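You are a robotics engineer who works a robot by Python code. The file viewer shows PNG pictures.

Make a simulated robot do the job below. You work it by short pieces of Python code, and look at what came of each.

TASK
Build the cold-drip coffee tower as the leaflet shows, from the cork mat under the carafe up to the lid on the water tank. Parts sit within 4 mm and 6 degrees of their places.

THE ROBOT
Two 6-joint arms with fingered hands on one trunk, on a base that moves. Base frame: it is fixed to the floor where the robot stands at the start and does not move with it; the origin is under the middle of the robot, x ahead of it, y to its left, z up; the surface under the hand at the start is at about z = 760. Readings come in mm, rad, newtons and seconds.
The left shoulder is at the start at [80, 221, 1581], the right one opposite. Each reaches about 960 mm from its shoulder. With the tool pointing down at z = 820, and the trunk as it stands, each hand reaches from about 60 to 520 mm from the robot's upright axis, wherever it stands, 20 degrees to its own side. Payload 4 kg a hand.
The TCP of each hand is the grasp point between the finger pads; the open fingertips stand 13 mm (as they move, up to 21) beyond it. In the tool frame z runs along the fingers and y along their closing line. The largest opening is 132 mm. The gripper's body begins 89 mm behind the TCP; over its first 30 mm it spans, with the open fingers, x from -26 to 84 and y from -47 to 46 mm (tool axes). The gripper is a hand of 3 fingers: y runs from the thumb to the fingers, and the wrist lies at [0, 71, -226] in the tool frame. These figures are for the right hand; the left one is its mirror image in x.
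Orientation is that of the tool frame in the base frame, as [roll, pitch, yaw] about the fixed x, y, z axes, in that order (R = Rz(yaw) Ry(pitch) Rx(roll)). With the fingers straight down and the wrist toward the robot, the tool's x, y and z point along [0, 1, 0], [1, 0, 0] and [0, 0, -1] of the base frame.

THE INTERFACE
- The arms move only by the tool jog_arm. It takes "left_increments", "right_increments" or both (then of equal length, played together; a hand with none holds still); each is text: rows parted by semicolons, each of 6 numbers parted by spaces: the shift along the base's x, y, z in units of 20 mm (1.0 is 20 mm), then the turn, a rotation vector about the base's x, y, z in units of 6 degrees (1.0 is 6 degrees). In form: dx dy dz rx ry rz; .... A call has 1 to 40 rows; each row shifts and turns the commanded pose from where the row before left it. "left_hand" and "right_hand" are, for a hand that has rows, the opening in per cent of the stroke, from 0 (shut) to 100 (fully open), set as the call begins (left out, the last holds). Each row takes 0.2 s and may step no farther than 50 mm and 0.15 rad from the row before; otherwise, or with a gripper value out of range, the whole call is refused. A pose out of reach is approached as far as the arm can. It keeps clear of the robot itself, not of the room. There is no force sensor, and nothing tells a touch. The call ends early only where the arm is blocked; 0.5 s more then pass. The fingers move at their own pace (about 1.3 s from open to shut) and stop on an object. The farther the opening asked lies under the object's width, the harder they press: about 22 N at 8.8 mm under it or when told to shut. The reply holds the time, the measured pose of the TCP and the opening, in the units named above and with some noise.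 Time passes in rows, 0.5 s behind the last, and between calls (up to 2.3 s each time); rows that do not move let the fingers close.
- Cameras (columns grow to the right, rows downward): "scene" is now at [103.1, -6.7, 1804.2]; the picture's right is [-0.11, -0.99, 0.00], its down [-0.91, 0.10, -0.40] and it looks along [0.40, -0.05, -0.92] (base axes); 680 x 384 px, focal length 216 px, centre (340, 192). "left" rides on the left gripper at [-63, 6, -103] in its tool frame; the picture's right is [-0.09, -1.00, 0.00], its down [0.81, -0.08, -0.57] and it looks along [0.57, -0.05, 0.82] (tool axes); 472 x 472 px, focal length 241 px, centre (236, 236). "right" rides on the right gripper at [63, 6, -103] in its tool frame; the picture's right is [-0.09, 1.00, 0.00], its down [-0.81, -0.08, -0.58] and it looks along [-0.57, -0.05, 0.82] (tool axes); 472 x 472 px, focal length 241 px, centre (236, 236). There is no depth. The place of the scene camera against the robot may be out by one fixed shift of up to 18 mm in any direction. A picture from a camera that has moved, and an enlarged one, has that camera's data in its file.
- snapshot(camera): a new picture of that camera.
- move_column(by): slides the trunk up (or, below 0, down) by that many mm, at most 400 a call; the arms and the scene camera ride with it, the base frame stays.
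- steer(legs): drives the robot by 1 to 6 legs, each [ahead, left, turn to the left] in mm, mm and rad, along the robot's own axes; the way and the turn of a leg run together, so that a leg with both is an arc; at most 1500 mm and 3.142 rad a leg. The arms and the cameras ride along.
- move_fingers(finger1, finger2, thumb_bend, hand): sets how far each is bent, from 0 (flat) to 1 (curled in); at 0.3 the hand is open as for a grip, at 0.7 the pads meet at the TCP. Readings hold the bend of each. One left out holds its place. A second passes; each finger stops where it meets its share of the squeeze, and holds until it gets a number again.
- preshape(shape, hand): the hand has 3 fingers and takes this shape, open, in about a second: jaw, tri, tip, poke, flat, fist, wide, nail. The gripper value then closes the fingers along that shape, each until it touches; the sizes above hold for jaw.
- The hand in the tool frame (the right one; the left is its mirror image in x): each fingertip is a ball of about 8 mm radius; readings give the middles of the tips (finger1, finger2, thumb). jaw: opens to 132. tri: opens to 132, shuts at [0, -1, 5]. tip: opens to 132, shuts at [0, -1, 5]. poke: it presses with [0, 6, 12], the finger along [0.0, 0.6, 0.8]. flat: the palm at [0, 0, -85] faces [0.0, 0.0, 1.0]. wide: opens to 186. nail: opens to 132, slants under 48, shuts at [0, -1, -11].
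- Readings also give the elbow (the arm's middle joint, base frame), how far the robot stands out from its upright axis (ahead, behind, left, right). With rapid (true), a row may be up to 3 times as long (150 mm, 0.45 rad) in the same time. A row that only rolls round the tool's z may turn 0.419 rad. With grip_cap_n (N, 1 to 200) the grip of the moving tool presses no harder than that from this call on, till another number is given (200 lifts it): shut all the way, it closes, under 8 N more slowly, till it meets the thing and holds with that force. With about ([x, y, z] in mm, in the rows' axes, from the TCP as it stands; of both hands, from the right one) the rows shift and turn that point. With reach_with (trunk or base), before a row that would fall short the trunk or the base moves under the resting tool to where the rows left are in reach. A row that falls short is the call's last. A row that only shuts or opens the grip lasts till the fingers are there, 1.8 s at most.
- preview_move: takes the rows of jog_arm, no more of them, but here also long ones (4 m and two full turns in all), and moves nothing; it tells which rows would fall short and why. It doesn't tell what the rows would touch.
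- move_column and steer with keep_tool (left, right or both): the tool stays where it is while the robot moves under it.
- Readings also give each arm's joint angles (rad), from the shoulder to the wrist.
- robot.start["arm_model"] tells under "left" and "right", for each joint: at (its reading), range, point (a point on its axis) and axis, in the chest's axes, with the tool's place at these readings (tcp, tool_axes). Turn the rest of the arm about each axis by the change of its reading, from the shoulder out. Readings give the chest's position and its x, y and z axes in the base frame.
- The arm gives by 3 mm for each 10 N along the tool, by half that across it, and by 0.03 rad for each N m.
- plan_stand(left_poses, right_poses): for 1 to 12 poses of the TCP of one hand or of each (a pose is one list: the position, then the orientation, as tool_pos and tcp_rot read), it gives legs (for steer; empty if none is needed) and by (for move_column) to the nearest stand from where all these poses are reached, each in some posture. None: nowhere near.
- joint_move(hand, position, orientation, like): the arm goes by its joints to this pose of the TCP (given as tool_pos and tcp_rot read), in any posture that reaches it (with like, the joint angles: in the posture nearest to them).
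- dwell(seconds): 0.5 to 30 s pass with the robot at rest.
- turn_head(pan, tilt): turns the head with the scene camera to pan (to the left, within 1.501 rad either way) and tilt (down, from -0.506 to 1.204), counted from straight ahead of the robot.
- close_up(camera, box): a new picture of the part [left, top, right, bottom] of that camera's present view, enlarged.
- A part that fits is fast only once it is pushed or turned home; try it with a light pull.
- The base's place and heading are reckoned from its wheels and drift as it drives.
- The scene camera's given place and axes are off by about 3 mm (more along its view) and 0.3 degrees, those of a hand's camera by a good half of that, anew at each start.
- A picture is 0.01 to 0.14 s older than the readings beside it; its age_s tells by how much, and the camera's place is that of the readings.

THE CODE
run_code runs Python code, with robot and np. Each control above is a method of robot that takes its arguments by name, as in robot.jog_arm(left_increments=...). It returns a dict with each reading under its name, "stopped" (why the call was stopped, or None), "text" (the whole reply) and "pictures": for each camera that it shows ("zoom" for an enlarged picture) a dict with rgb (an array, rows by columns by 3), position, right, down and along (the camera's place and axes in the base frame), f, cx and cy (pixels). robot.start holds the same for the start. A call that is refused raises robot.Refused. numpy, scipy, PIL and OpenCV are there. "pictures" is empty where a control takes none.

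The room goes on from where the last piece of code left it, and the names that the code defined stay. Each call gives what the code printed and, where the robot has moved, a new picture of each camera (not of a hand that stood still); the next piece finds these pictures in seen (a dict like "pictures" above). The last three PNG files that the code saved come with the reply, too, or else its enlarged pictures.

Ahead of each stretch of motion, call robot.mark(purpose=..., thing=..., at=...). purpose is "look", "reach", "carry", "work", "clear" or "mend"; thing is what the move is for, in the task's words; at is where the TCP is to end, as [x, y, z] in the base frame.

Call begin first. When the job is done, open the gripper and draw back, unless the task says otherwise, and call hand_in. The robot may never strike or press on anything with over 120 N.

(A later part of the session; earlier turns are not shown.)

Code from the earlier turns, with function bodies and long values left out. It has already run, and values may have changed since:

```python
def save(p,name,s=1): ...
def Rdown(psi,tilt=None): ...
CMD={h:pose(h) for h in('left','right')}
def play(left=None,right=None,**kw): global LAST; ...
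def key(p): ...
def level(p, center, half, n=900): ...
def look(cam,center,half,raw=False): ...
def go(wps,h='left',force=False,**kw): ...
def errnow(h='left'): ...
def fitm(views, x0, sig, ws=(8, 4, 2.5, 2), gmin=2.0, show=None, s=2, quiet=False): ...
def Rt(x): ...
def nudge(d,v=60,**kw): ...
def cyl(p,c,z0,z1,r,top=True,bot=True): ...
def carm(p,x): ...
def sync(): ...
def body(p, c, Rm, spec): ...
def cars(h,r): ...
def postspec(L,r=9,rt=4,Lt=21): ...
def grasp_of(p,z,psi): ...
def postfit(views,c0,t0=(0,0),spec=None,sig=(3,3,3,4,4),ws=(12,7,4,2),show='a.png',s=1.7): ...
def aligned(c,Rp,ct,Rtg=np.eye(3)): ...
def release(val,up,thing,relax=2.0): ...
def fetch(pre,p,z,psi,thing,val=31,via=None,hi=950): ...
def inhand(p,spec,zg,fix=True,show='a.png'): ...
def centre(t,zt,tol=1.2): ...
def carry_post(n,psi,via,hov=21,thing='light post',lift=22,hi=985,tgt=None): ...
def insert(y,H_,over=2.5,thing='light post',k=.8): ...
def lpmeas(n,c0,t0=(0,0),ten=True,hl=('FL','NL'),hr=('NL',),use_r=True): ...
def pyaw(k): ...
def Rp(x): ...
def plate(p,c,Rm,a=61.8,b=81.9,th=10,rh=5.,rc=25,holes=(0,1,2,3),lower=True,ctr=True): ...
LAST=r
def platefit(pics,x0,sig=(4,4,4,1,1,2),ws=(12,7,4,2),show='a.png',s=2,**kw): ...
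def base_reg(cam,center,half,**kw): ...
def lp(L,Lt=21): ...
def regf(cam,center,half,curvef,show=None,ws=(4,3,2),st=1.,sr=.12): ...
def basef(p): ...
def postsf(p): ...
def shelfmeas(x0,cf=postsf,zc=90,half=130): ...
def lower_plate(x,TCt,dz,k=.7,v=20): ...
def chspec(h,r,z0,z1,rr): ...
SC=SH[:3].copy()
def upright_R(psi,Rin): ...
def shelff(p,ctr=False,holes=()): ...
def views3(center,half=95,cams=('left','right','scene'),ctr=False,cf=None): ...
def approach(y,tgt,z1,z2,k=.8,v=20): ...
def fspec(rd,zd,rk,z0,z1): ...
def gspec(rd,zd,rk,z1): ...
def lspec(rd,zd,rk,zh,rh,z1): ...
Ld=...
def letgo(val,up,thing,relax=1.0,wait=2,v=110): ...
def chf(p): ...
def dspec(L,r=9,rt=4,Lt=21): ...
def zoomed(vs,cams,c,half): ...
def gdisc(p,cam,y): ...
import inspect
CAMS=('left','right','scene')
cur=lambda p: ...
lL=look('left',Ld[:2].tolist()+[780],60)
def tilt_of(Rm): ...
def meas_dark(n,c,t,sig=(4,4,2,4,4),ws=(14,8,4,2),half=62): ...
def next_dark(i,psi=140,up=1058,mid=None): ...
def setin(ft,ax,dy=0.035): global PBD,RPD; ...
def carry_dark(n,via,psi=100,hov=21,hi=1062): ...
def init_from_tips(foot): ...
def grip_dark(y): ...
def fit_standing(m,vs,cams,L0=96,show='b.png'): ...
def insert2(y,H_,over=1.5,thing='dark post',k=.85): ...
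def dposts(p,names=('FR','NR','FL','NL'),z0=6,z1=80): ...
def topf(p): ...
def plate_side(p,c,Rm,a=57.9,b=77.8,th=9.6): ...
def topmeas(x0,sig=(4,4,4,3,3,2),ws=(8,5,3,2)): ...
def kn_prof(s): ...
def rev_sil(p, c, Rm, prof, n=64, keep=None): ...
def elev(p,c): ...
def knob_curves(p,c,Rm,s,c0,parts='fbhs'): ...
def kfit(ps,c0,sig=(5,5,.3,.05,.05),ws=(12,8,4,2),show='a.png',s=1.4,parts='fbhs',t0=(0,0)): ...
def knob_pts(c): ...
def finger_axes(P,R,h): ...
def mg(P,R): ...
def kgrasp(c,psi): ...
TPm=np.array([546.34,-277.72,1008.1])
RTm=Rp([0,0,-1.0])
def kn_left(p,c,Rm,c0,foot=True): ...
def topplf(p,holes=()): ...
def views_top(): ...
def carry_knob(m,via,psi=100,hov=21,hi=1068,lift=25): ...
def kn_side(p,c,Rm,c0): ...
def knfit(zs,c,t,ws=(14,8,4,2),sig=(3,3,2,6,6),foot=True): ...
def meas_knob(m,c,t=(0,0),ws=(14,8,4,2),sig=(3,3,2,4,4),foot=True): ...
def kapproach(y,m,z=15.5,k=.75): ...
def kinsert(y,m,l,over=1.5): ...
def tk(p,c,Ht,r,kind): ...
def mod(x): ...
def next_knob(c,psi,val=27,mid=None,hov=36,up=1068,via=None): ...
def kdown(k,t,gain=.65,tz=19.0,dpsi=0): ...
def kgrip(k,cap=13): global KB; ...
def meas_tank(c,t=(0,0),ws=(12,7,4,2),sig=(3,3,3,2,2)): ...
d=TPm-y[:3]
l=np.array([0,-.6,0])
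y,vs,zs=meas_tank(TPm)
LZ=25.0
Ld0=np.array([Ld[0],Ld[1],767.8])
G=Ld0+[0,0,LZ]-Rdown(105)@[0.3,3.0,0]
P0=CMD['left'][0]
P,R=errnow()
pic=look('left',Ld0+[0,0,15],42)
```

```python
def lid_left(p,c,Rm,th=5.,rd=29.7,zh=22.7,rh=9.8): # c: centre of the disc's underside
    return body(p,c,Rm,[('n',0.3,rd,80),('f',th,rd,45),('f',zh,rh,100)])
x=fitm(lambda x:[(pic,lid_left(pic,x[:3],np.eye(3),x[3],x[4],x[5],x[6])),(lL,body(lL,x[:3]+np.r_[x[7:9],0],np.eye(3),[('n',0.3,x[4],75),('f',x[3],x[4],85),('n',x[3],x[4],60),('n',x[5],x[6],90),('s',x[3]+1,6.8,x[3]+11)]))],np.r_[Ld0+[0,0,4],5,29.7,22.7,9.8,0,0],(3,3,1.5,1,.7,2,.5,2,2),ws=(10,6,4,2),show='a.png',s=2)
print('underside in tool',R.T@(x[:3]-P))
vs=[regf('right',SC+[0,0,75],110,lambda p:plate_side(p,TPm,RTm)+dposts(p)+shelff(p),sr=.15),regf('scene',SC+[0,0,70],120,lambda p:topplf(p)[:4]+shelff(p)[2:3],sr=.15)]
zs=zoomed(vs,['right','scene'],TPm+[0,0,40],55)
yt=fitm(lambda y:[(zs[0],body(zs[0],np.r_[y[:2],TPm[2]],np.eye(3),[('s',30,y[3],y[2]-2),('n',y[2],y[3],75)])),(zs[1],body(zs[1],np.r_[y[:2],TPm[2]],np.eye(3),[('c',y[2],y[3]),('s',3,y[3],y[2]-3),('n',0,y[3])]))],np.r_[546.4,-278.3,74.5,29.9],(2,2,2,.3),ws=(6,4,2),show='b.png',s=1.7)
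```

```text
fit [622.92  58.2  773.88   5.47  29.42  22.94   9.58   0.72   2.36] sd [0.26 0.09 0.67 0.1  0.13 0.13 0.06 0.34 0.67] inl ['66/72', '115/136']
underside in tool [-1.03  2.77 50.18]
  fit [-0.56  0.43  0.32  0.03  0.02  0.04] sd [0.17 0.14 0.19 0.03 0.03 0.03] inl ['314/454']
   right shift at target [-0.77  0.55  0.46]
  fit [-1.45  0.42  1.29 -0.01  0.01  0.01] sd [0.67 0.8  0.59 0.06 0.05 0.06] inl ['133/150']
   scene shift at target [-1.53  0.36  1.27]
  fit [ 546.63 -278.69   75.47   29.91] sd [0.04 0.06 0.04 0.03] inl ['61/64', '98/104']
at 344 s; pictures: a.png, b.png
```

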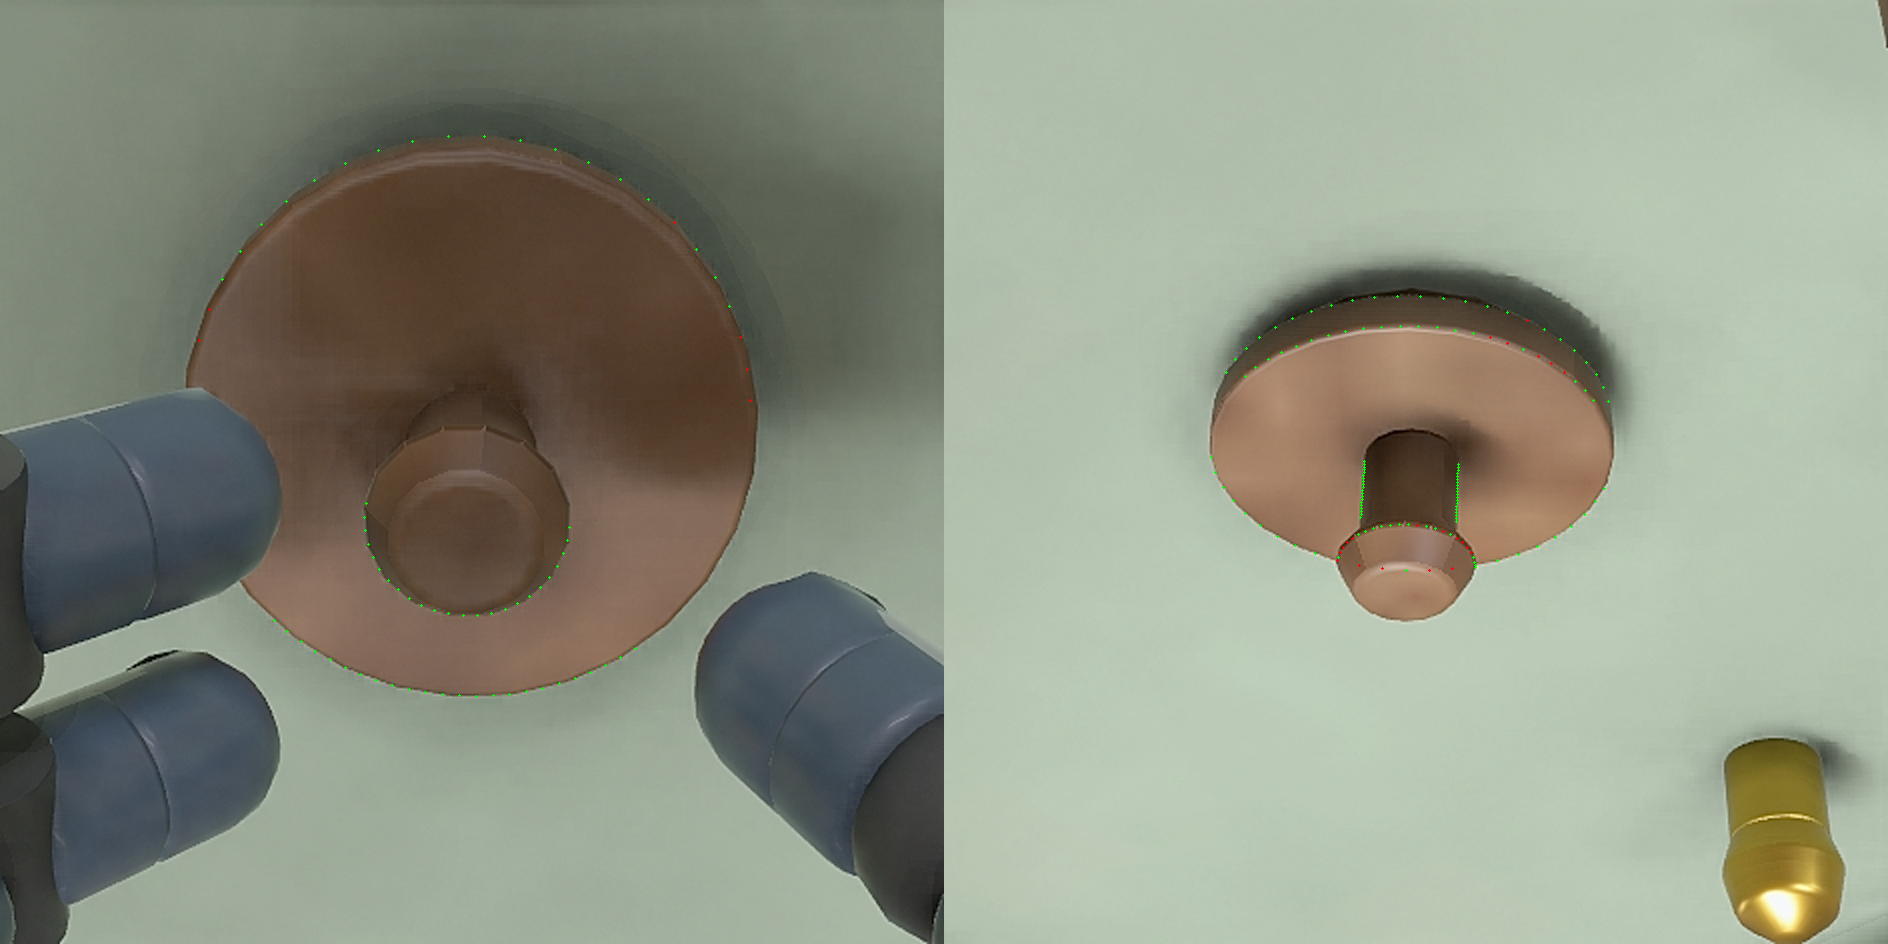

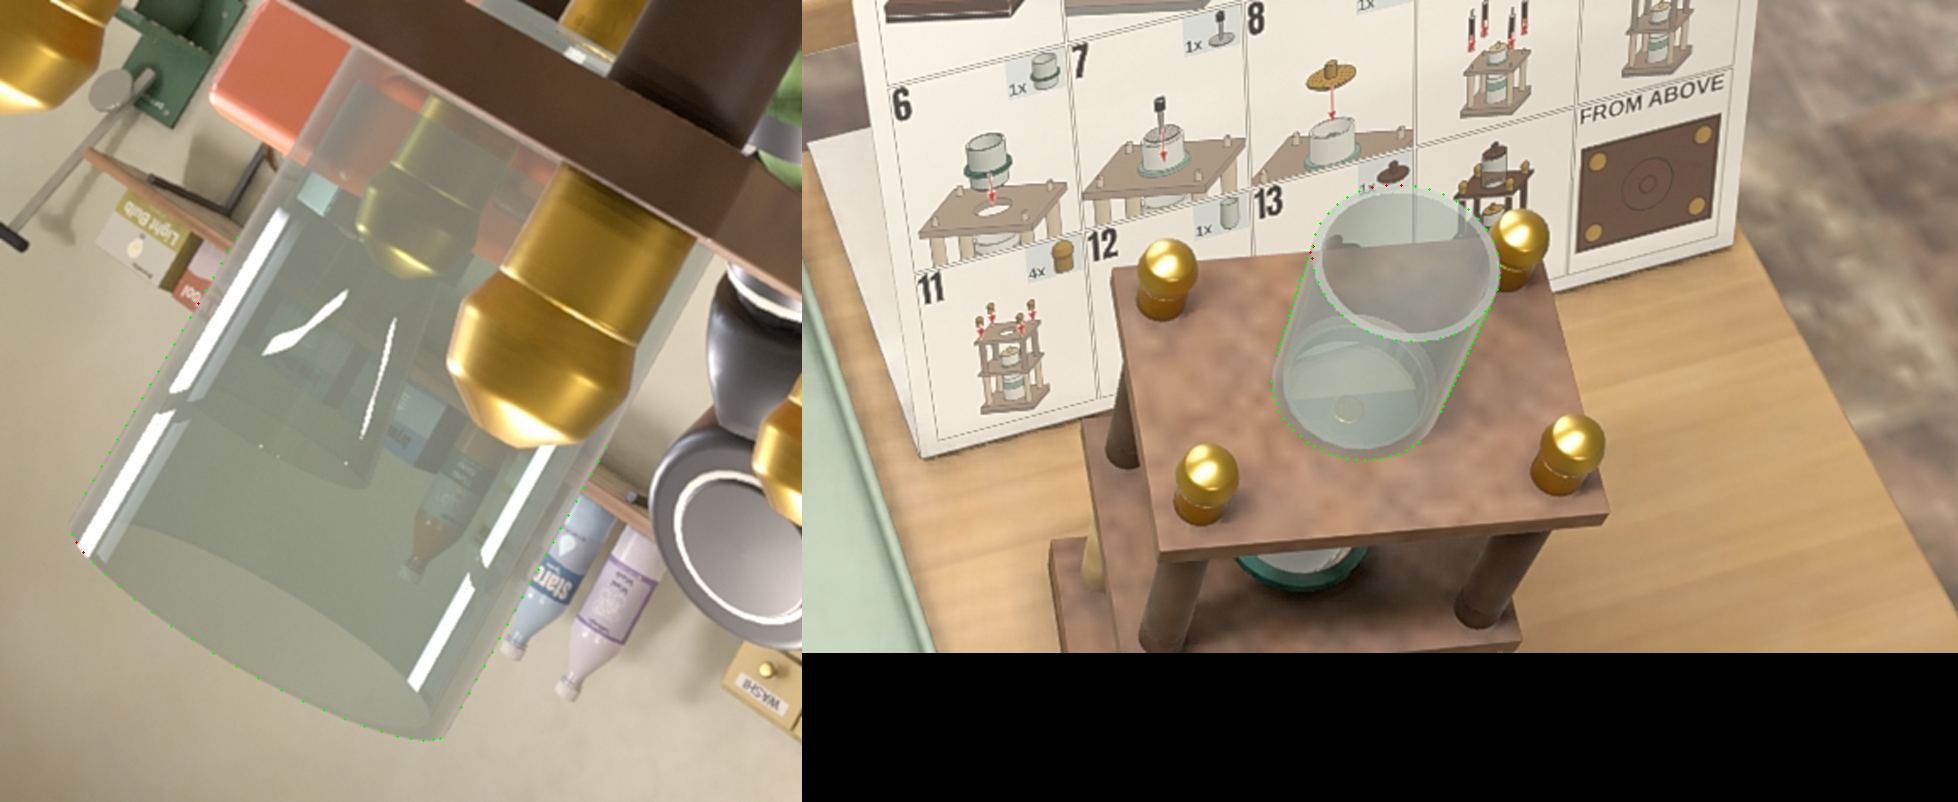

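```python
TR=np.array([546.63,-278.69,1083.55])
def lid_left(p,c,Rm): return body(p,c,Rm,[('n',0.3,29.42,80),('f',5.47,29.42,45),('f',22.94,9.58,100)])
t=R.T@(x[:3]-P);d=R@(t-[0.3,3.1,21.4]);P0=CMD['left'][0];l=np.r_[d[:2]*.55,0]
go([(P0+l+[0,0,-10],None,55),(P0+l+[0,0,d[2]],None,40)]);P,R=errnow()
pic=look('left',x[:3]+[0,0,10],42)
xl=fitm(lambda x:[(pic,lid_left(pic,x[:3],np.eye(3)))],x[:3],(3,3,1.5),ws=(14,8,4,2),show='a.png',s=2);print('underside in tool',R.T@(xl-P))
```

```text
rows 4 margin 0.7 at 0 reach 637 step [8.08 0.  ]
left t 345.6 pos [622.5  57.1 795.9] err [-1.58  2.1   1.88] rot err deg [ 0.18  0.34 -0.36] w 33.3 chest z 1452.5 stopped None
now [623.31  55.83 795.63] err [-0.77  0.84  1.61] rot [ 0.11  0.26 -0.33]
  fit [622.71  58.81 773.16] sd [0.06 0.04 0.11] inl ['57/72']
underside in tool [-0.26  2.96 22.48]
at 346 s; pictures: scene, left, a.png
```

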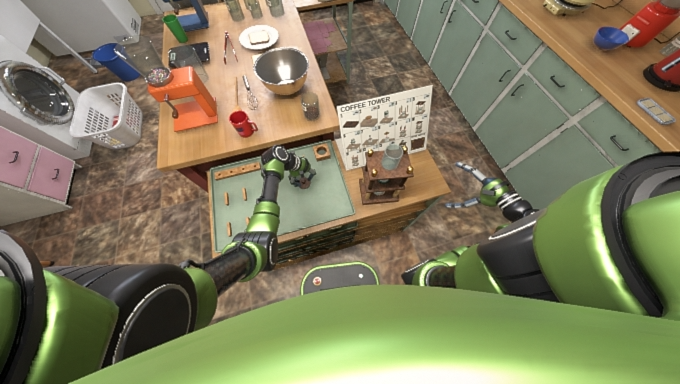

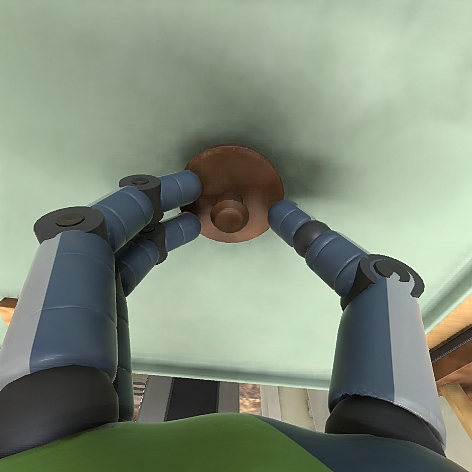

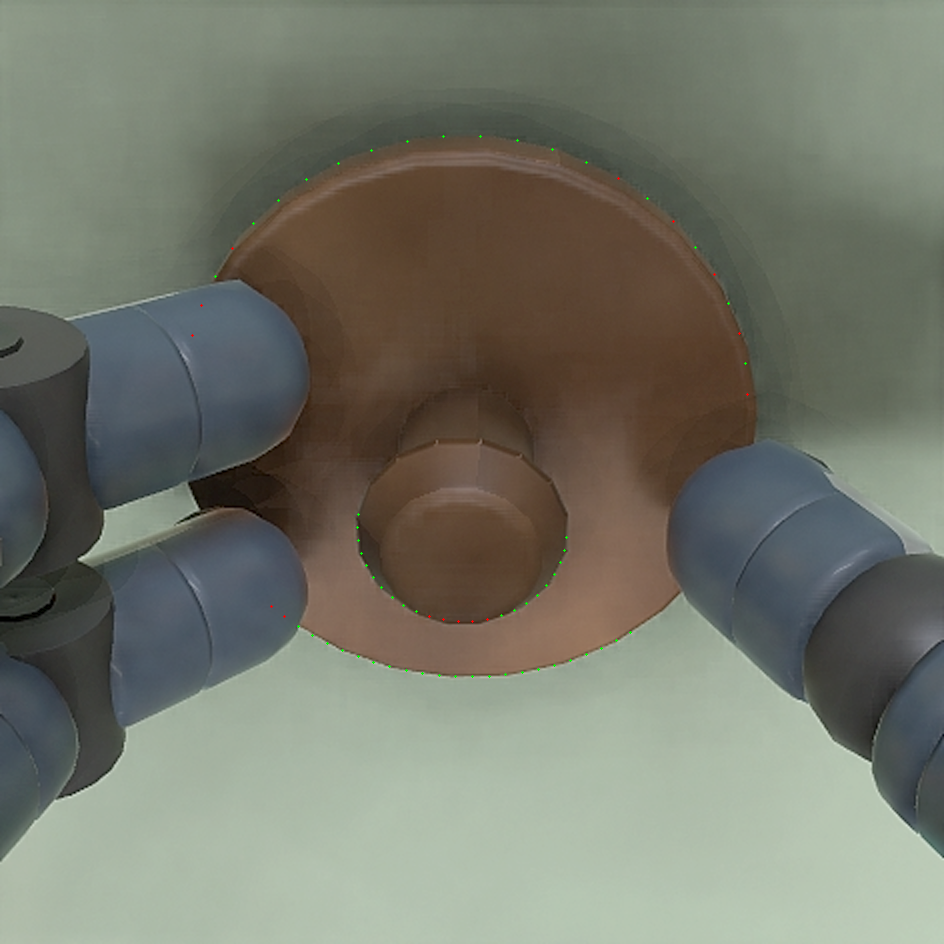

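```python
P0,R0_=CMD['left'];r=play(left=[(P0+[0,0,-0.9],R0_)]*2,left_hand=0,grip_cap_n=7);print(r['left_fingertips'],r['left_bend'])
P,R=errnow();pic=look('left',xl+[0,0,10],42)
y=fitm(lambda y:[(pic,lid_left(pic,y[:3],Rt(y[3:])))],np.r_[xl,0,0],(3,3,1.5,3,3),ws=(14,8,4,2),show='a.png',s=2);print('underside in tool',R.T@(y[:3]-P),R.T@Rt(y[3:])@[0,0,1])
```

```text
left t 347.4 pos [622.5  55.7 794.1] err [-1.58  0.7   0.98] rot err deg [ 0.18  0.34 -0.36] w 5.1 chest z 1452.5 stopped None
[[-12.5, 11.1, 5.1], [12.1, 6.7, 5.8], [-0.1, -9.2, 3.3]] [0.68, 0.71, 0.68]
now [623.92  55.14 793.54] err [-0.16  0.14  0.43] rot [ 0.15  0.38 -0.26]
  fit [624.8   59.22 775.53  -3.17   0.34] sd [0.06 0.06 0.12 0.2  0.19] inl ['45/72']
underside in tool [-2.    3.65 18.01] [-0.01  0.06 -1.  ]
at 347 s; pictures: scene, left, a.png
```

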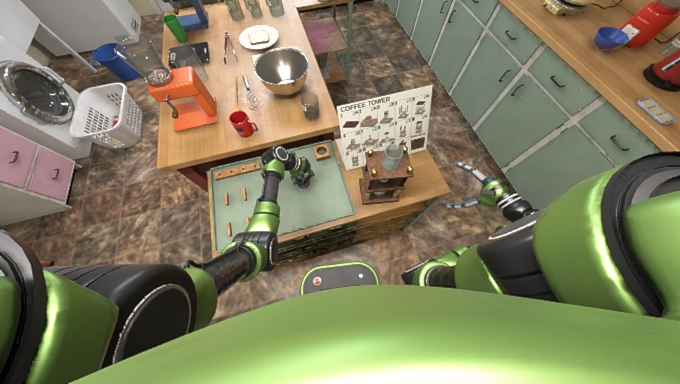

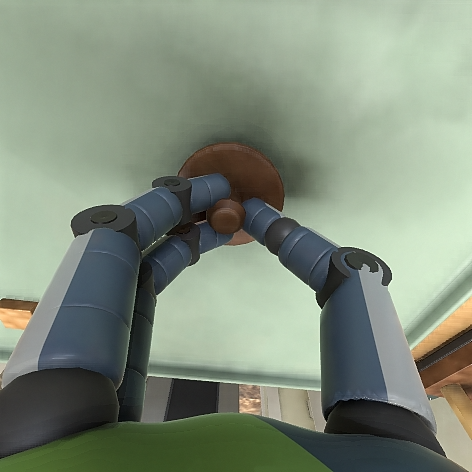

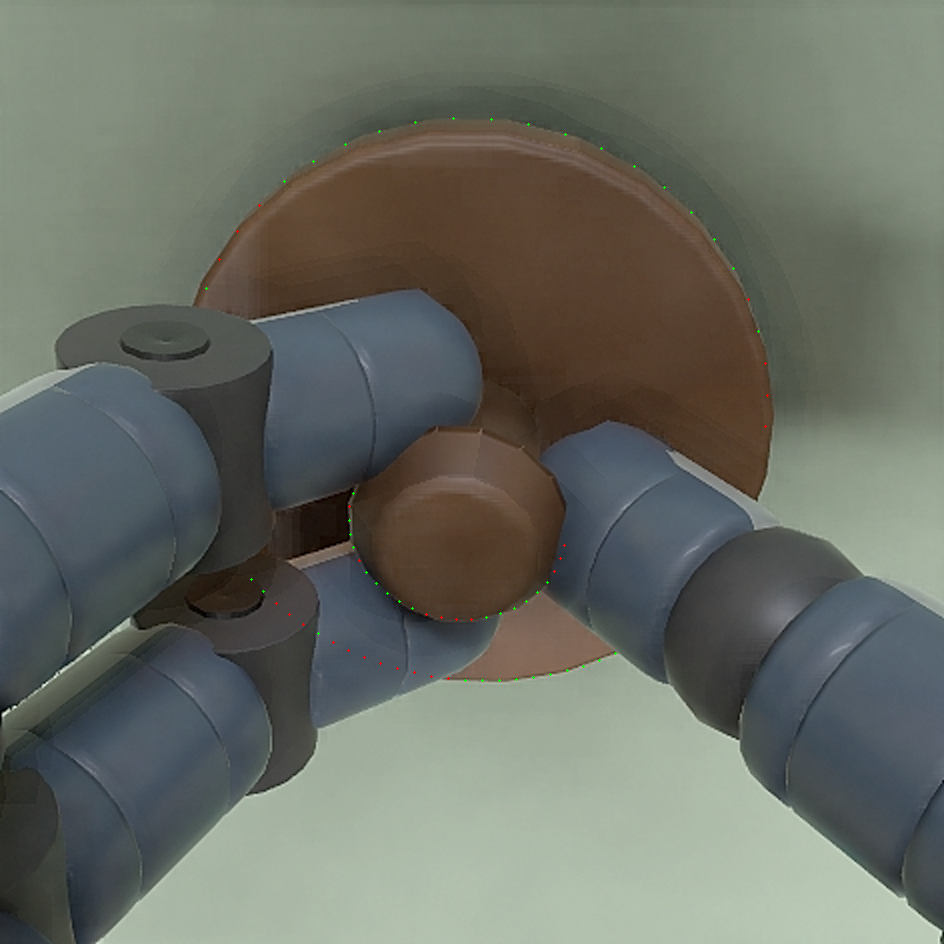

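```python
LB=R.T@(y[:3]-P);LR=R.T@Rt(y[3:]);R1=upright_R(100,LR);Tg=TR+[0,0,18]-R1@LB;P0=CMD['left'][0]
robot.mark(purpose='carry',thing='lid',at=(Tg-[0,0,18]).tolist())
r=go([(P0+[0,0,10],None,45),(P0+[-2,-4,50],None,150,20),([575,-120,1128],R1,None,80),([Tg[0],Tg[1]+12,1138],None,None,16),(Tg,None,60)],vmax=210)
P,R=errnow();c=P+R@LB
def views_top2():
    l=regf('left',TPm,95,lambda p:topplf(p)[:4],ws=(8,5,3,2),sr=.15)
    r_=regf('right',SC+[0,0,110],110,lambda p:plate_side(p,TPm,RTm)+dposts(p,z0=30,z1=90)+body(p,np.r_[TR[:2],TPm[2]],np.eye(3),[('s',32,29.9,73)]),sr=.15)
    s=regf('scene',SC+[0,0,70],120,lambda p:topplf(p)[:4]+shelff(p)[2:3],sr=.15)
    return [l,r_,s]
vs=views_top2();zs=zoomed(vs,CAMS,c+[0,0,0],45)
save(level(zs[1],TR+[0,0,12],45),'b.png');save(zs[0],'c.png',1.6);save(zs[2],'d.png',1.6)
```

```text
rows 18 margin 0.17 at 11 reach 633 step [39.78  0.02]
left t 351.9 pos [ 543.  -282.2 1120.1] err [-2.23  1.46  0.8 ] rot err deg [ 0.31  0.35 -0.03] w 5.6 chest z 1451.6 stopped None
now [ 543.14 -282.21 1119.44] err [-2.08  1.45  0.15] rot [0.27 0.32 0.03]
  fit [-1.13 -0.37  0.62 -0.04  0.06 -0.01] sd [0.46 0.54 0.21 0.12 0.12 0.07] inl ['75/120']
   left shift at target [-1.37 -0.51  0.68]
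  fit [-1.18 -0.22 -0.07  0.09  0.03 -0.03] sd [0.22 0.2  0.3  0.05 0.05 0.03] inl ['250/314']
   right shift at target [-1.04 -0.29  0.33]
  fit [-1.58  0.77  1.45 -0.03 -0.   -0.01] sd [0.7  0.81 0.62 0.07 0.05 0.06] inl ['115/150']
   scene shift at target [-1.59  0.33  1.58]
at 352 s; pictures: scene, left, b.png, c.png, d.png
```

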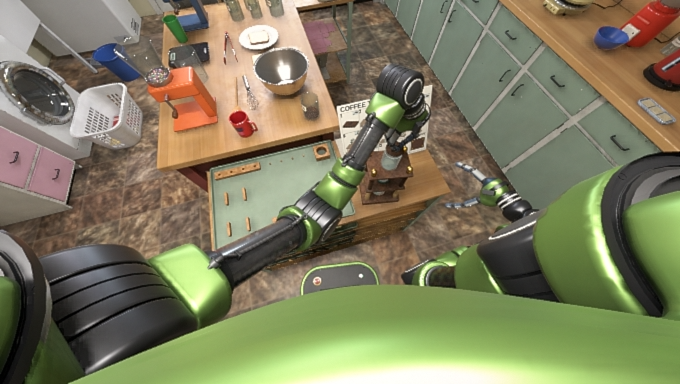

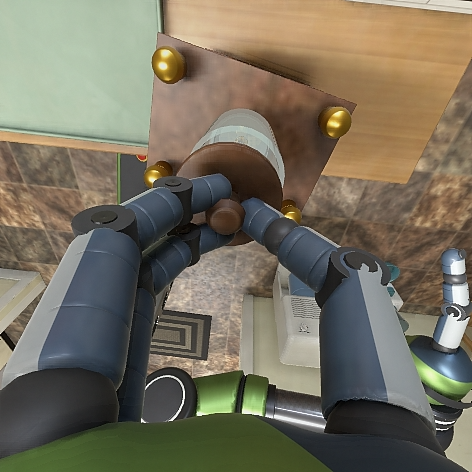

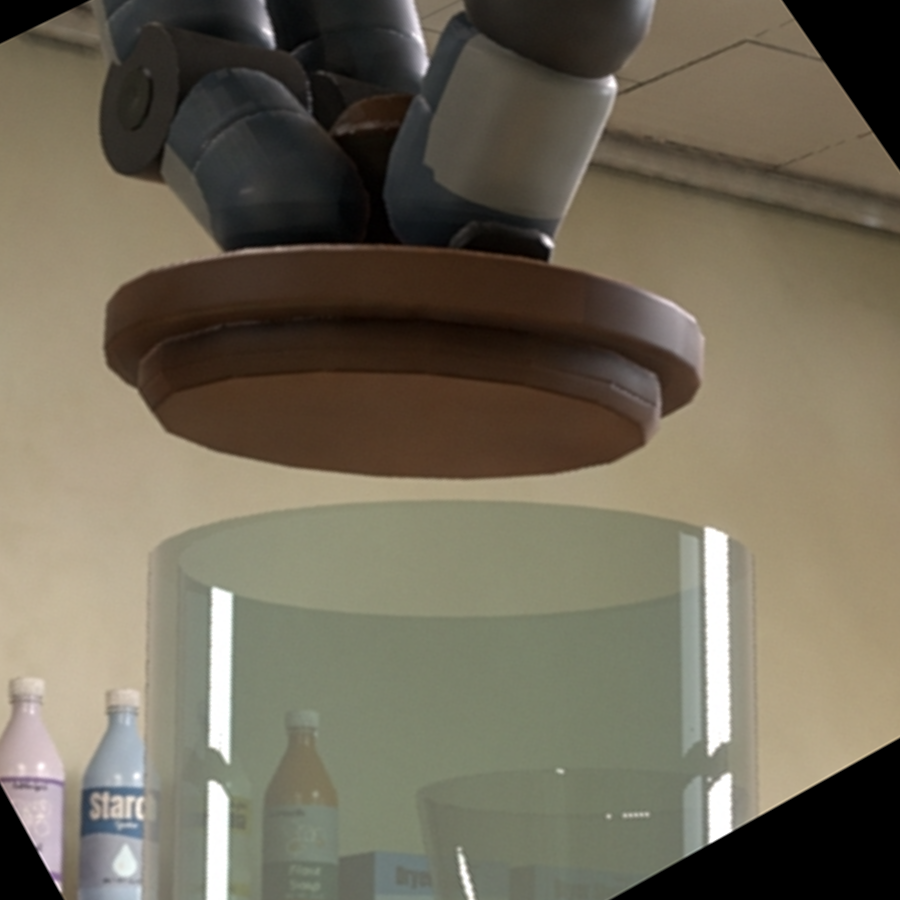

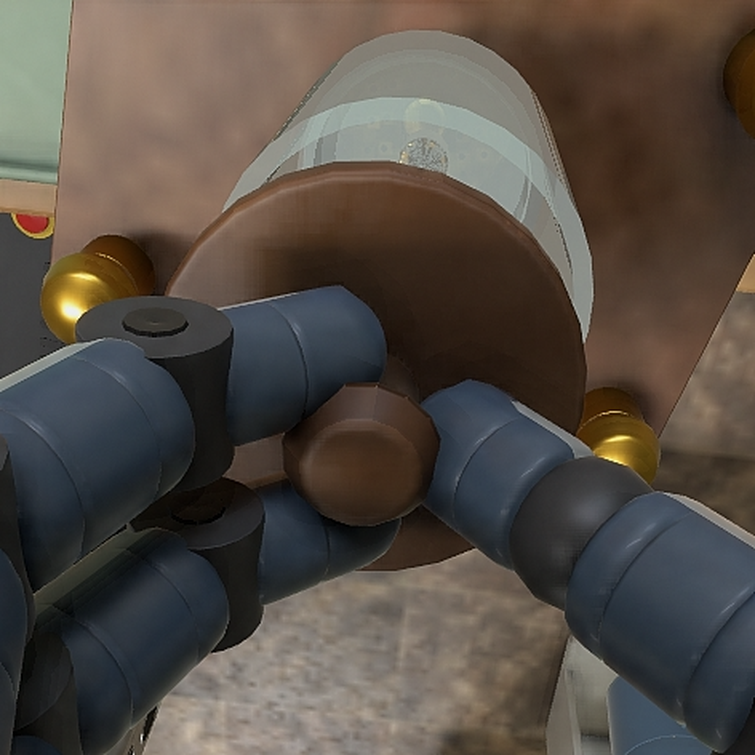

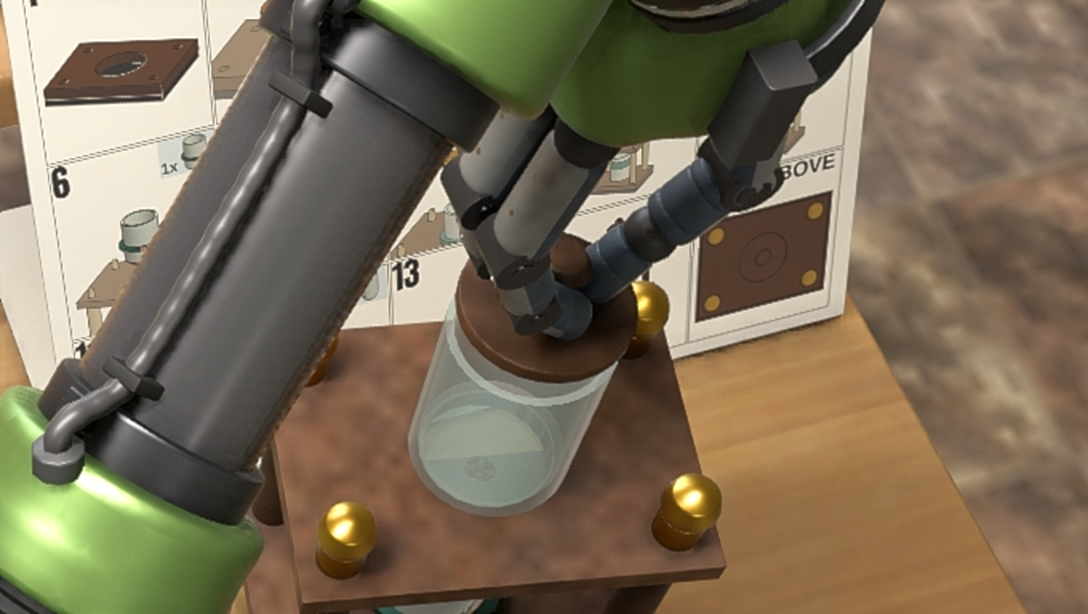

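```python
def lid_c(p,cam,y):
    sp=dict(left=[('n',0.3,29.5,50),('f',22.94,9.58,80)],right=[('n',5.5,29.4,80),('s',1,29.7,4.6),('f',-6,24.6,60),('n',-6,24.6,55)],scene=[('n',0.2,29.6,75)])[cam]
    return body(p,y[:3],Rt(y[3:5]),sp)
def lidfit(zs,c,t=(0,0),ws=(14,8,4,2)):
    y=fitm(lambda y:[(p,lid_c(p,k,y)) for p,k in zip(zs,CAMS)],np.r_[c,t],(4,4,3,4,4),ws=ws,show='a.png',s=1.2);print('underside - rim',y[:3]-TR,'tilt',y[3:]);return y
y=lidfit(zs,TR+[-4,2,19.5],(1,3),ws=(20,14,8,4,2))
```

```text
fit [ 542.97 -276.49 1103.72    2.8     2.16] sd [0.04 0.05 0.04 0.09 0.12] inl ['31/48', '63/112', '5/24']
underside - rim [-3.66  2.2  20.17] tilt [2.8  2.16]
at 352 s; pictures: a.png
```

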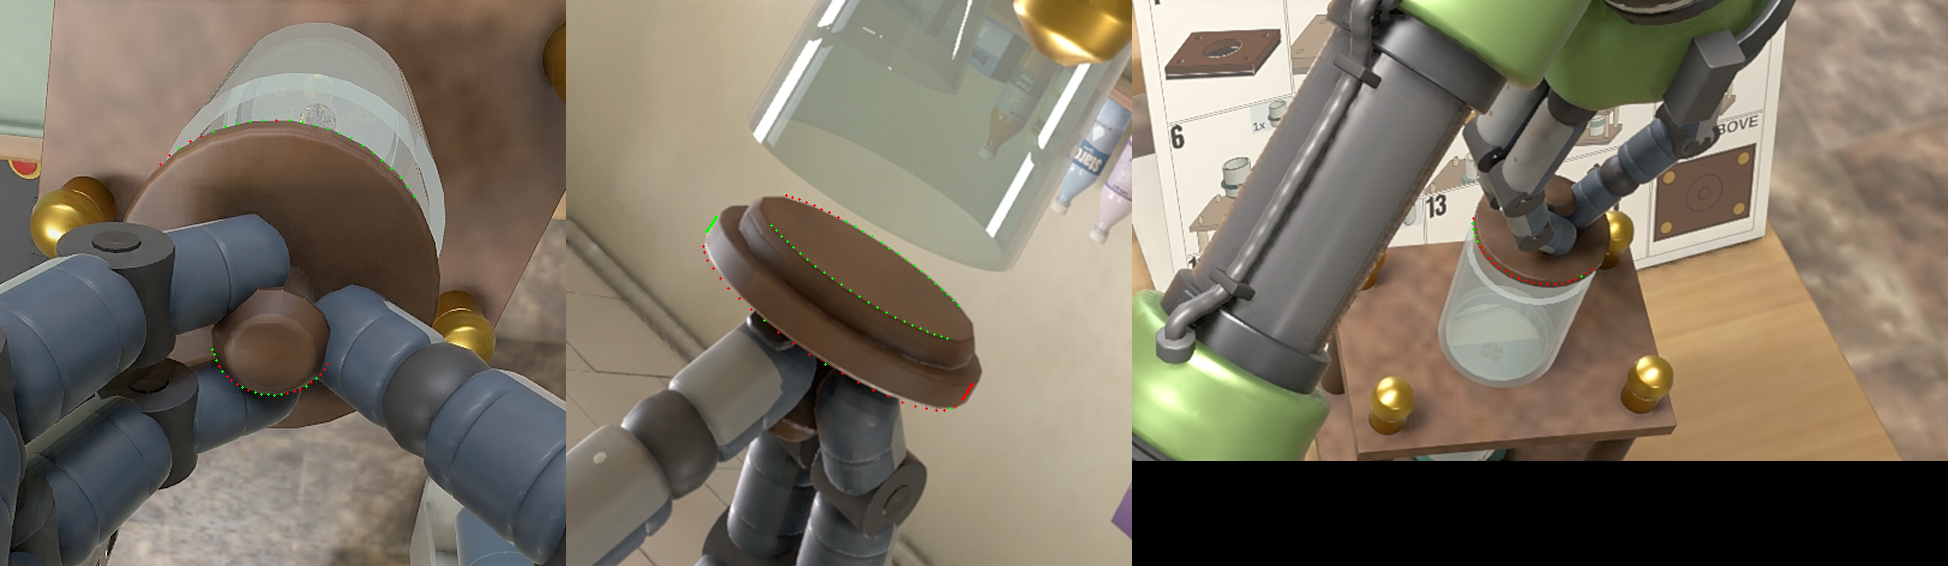

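```python
LG=np.array([5.0,6.0,24.6,29.7,22.5])
def lid_c(p,cam,y,g=None):
    th,sd,rs,rd,zh=LG if g is None else g
    sp=dict(left=[('n',0.3,rd-.2,50),('f',zh,9.58,80),('f',th,rd-.3,8)],right=[('n',th,rd-.3,80),('s',1,rd,th-.8),('f',-sd,rs,60),('n',-sd,rs,55)],scene=[('n',0.2,rd-.1,75)])[cam]
    return body(p,y[:3],Rt(y[3:5]),sp)
x=fitm(lambda x:[(p,lid_c(p,k,x[:5],x[5:])) for p,k in zip(zs,CAMS)],np.r_[y,LG],(3,3,3,3,3,.6,1,1,.3,1),ws=(8,5,3,2),show='a.png',s=1.2);y=x[:5];LG=x[5:];print(y[:3]-TR)
```

```text
fit [ 542.39 -276.7  1103.06    2.55    1.74    5.2     5.34   24.38   30.08
   22.27] sd [0.03 0.05 0.15 0.15 0.13 0.17 0.15 0.24 0.02 0.18] inl ['42/72', '107/112', '22/24']
[-4.24  1.99 19.51]
at 352 s; pictures: a.png
```

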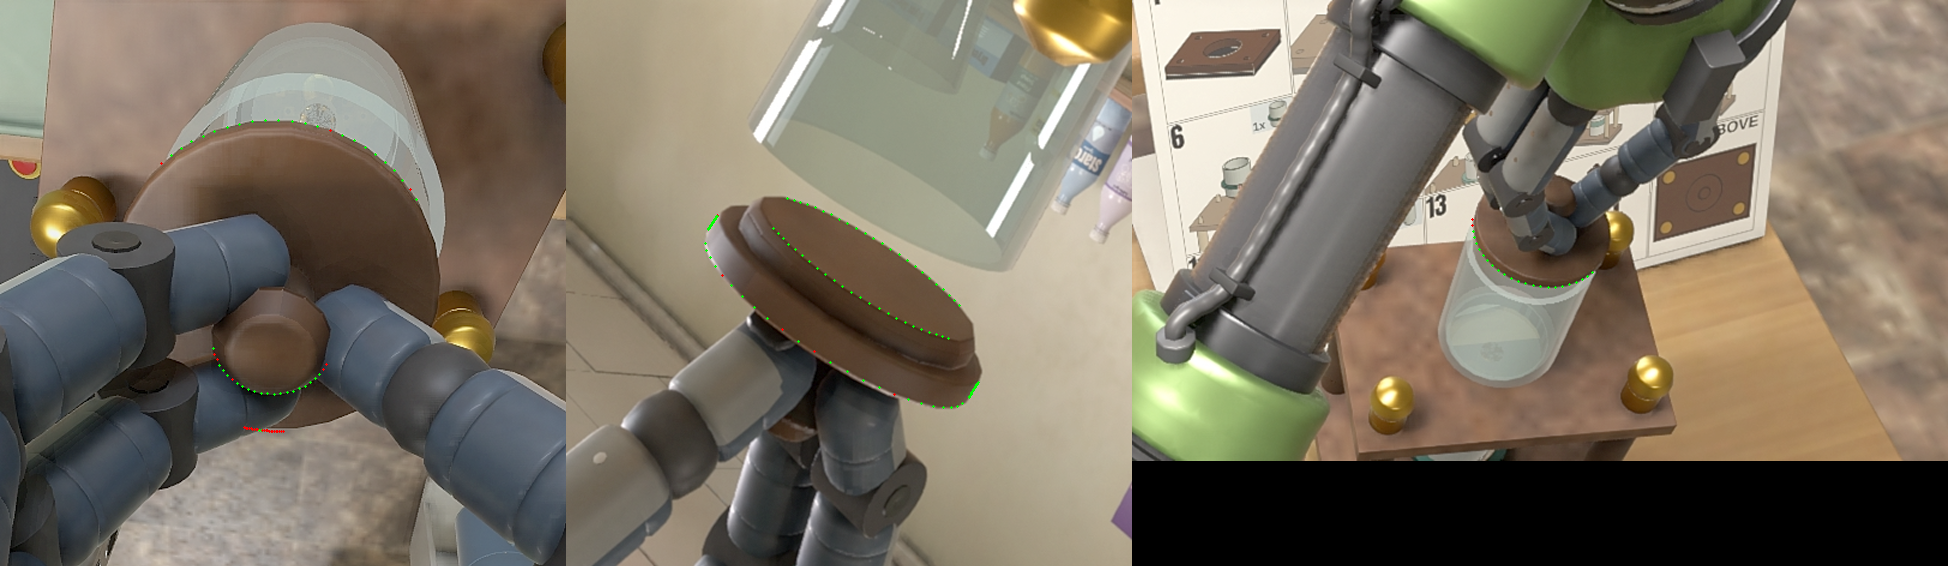

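```python
def lid_c(p,cam,y,g=None):
    th,sd,rs,rd,zh=LG if g is None else g
    sp=dict(left=[('n',0.3,rd-.2,50),('f',zh,9.58,80)],right=[('n',th,rd-.3,80),('s',1,rd,th-.8),('f',-sd,rs,60),('n',-sd,rs,55)],scene=[('n',0.2,rd-.1,75)])[cam]
    return body(p,y[:3],Rt(y[3:5]),sp)
approach(y,TR,13,9,k=.8)
vs=views_top2();zs=zoomed(vs,CAMS,TR+[0,0,9],45)
y=lidfit(zs,TR+[0,0,9.5],ws=(14,8,4,2));save(level(zs[1],TR+[0,0,8],45),'b.png')
```

```text
rows 6 margin 0.35 at 0 reach 557 step [3.58 0.01]
left t 353.7 pos [ 545.8 -283.3 1109.4] err [-2.31  1.22  0.37] rot err deg [-0.2   0.27  0.07] w 5.6 chest z 1451.6 stopped None
now [ 546.56 -284.31 1108.04] err [-1.55  0.21 -0.99] rot [0.06 0.31 0.1 ]
  fit [-1.17  0.37  1.33  0.05  0.15 -0.01] sd [0.45 0.53 0.2  0.13 0.12 0.07] inl ['79/120']
   left shift at target [-1.71  0.58  1.47]
  fit [-1.27 -0.01  0.08  0.07  0.05 -0.04] sd [0.23 0.21 0.31 0.05 0.05 0.03] inl ['247/314']
   right shift at target [-1.04 -0.12  0.33]
  fit [-1.43  0.68  1.34 -0.02  0.   -0.03] sd [0.7  0.81 0.63 0.07 0.05 0.06] inl ['116/150']
   scene shift at target [-1.57  0.24  1.4 ]
  fit [ 545.92 -278.6  1091.85   -0.26    0.28] sd [0.03 0.05 0.03 0.07 0.08] inl ['39/48', '111/112', '23/24']
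underside - rim [-0.71  0.09  8.3 ] tilt [-0.26  0.28]
at 354 s; pictures: scene, left, a.png, b.png
```

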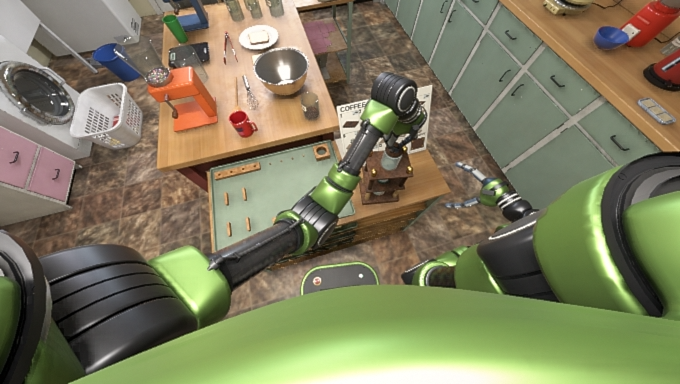

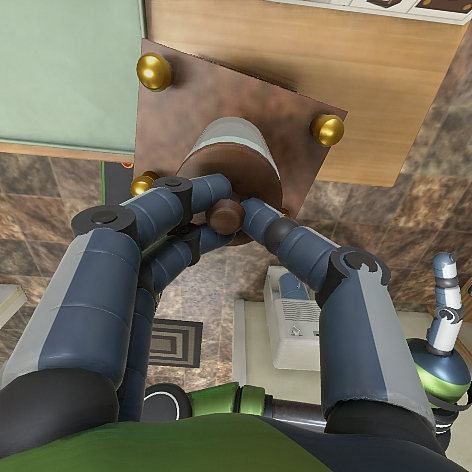

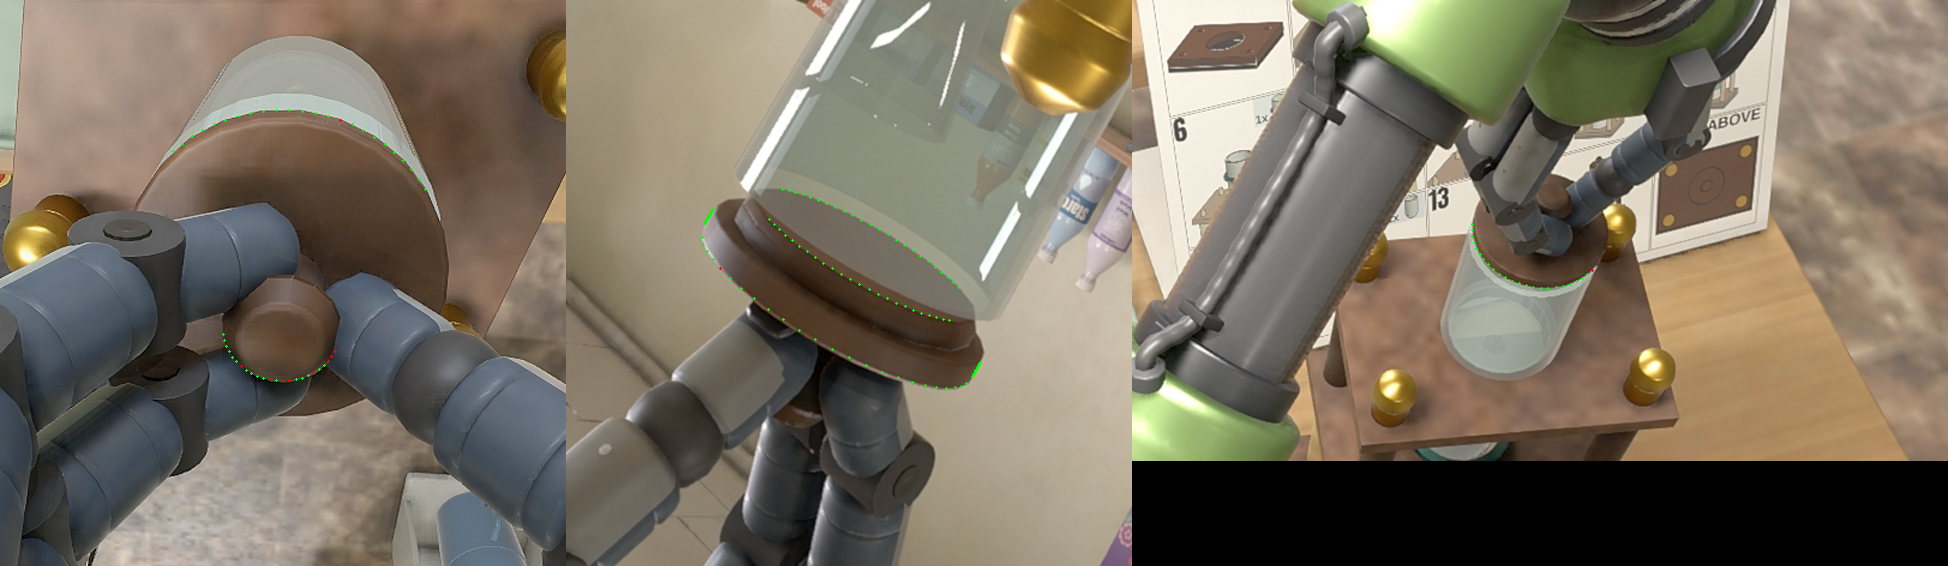

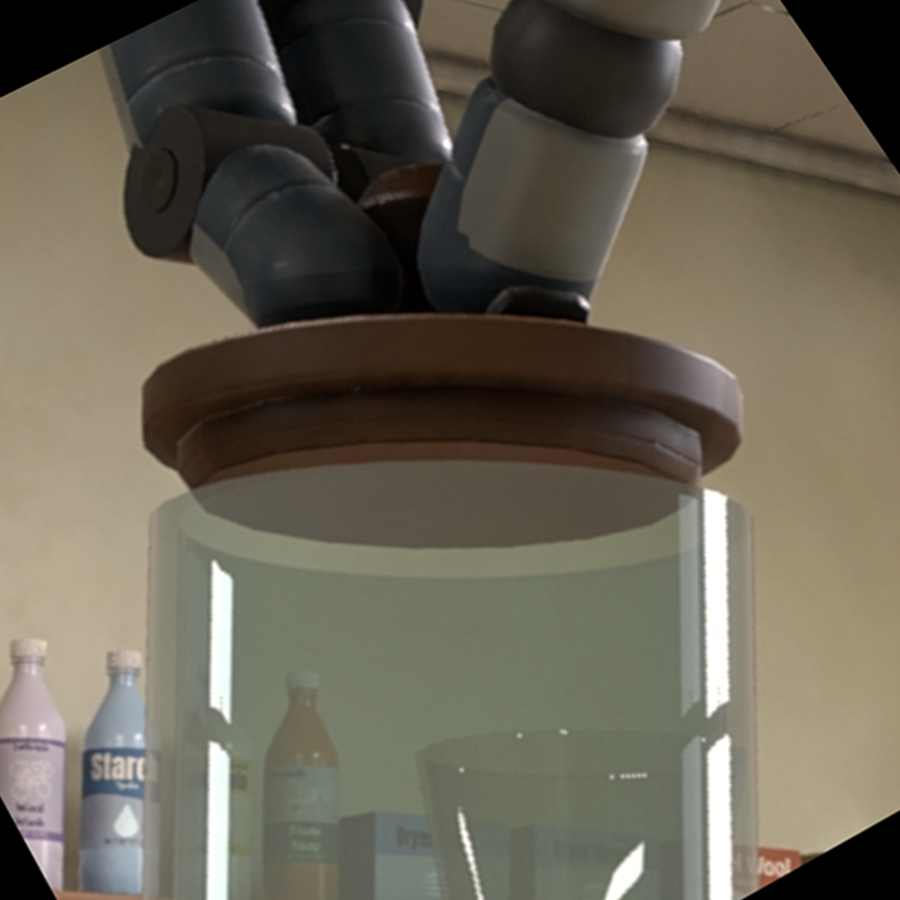

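```python
P0=CMD['left'][0];l=np.array([.5,0,0])
robot.mark(purpose='work',thing='lid',at=(P0+l+[0,0,-8.3]).tolist())
go([(P0+l+[0,0,-3],None,12),(P0+l+[0,0,-11.5],None,15)]);errnow();print(LAST['left_fingertips'])
vs=views_top2();zs=zoomed(vs,CAMS,TR+[0,0,3],45)
y=lidfit(zs,TR,ws=(10,6,4,2));save(level(zs[1],TR+[0,0,4],45),'b.png')
```

```text
rows 5 margin 0.37 at 0 reach 555 step [2.54 0.  ]
left t 355.0 pos [ 546.1 -283.2 1101. ] err [-2.51  1.32  3.47] rot err deg [-0.3   0.19 -0.05] w 6.1 chest z 1451.8 stopped None
now [ 547.93 -284.08 1099.82] err [-0.68  0.44  2.29] rot [-0.23  0.21  0.05]
[[-11.7, 10.4, 5.2], [12.9, 5.5, 3.9], [0.8, -8.9, 3.3]]
  fit [-1.7   0.42  1.4   0.01  0.15  0.  ] sd [0.43 0.51 0.21 0.13 0.12 0.07] inl ['85/120']
   left shift at target [-2.22  0.46  1.55]
  fit [-1.23 -0.17  0.18  0.06  0.08 -0.06] sd [0.22 0.2  0.31 0.05 0.05 0.03] inl ['243/314']
   right shift at target [-0.9  -0.33  0.34]
  fit [-1.39  0.77  1.7  -0.01  0.01 -0.01] sd [0.69 0.81 0.62 0.06 0.05 0.06] inl ['116/150']
   scene shift at target [-1.51  0.53  1.71]
  fit [ 546.9  -278.49 1084.19   -0.05    0.06] sd [0.03 0.05 0.03 0.09 0.1 ] inl ['38/48', '92/112', '21/24']
underside - rim [0.27 0.2  0.64] tilt [-0.05  0.06]
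at 355 s; pictures: scene, left, a.png, b.png
```

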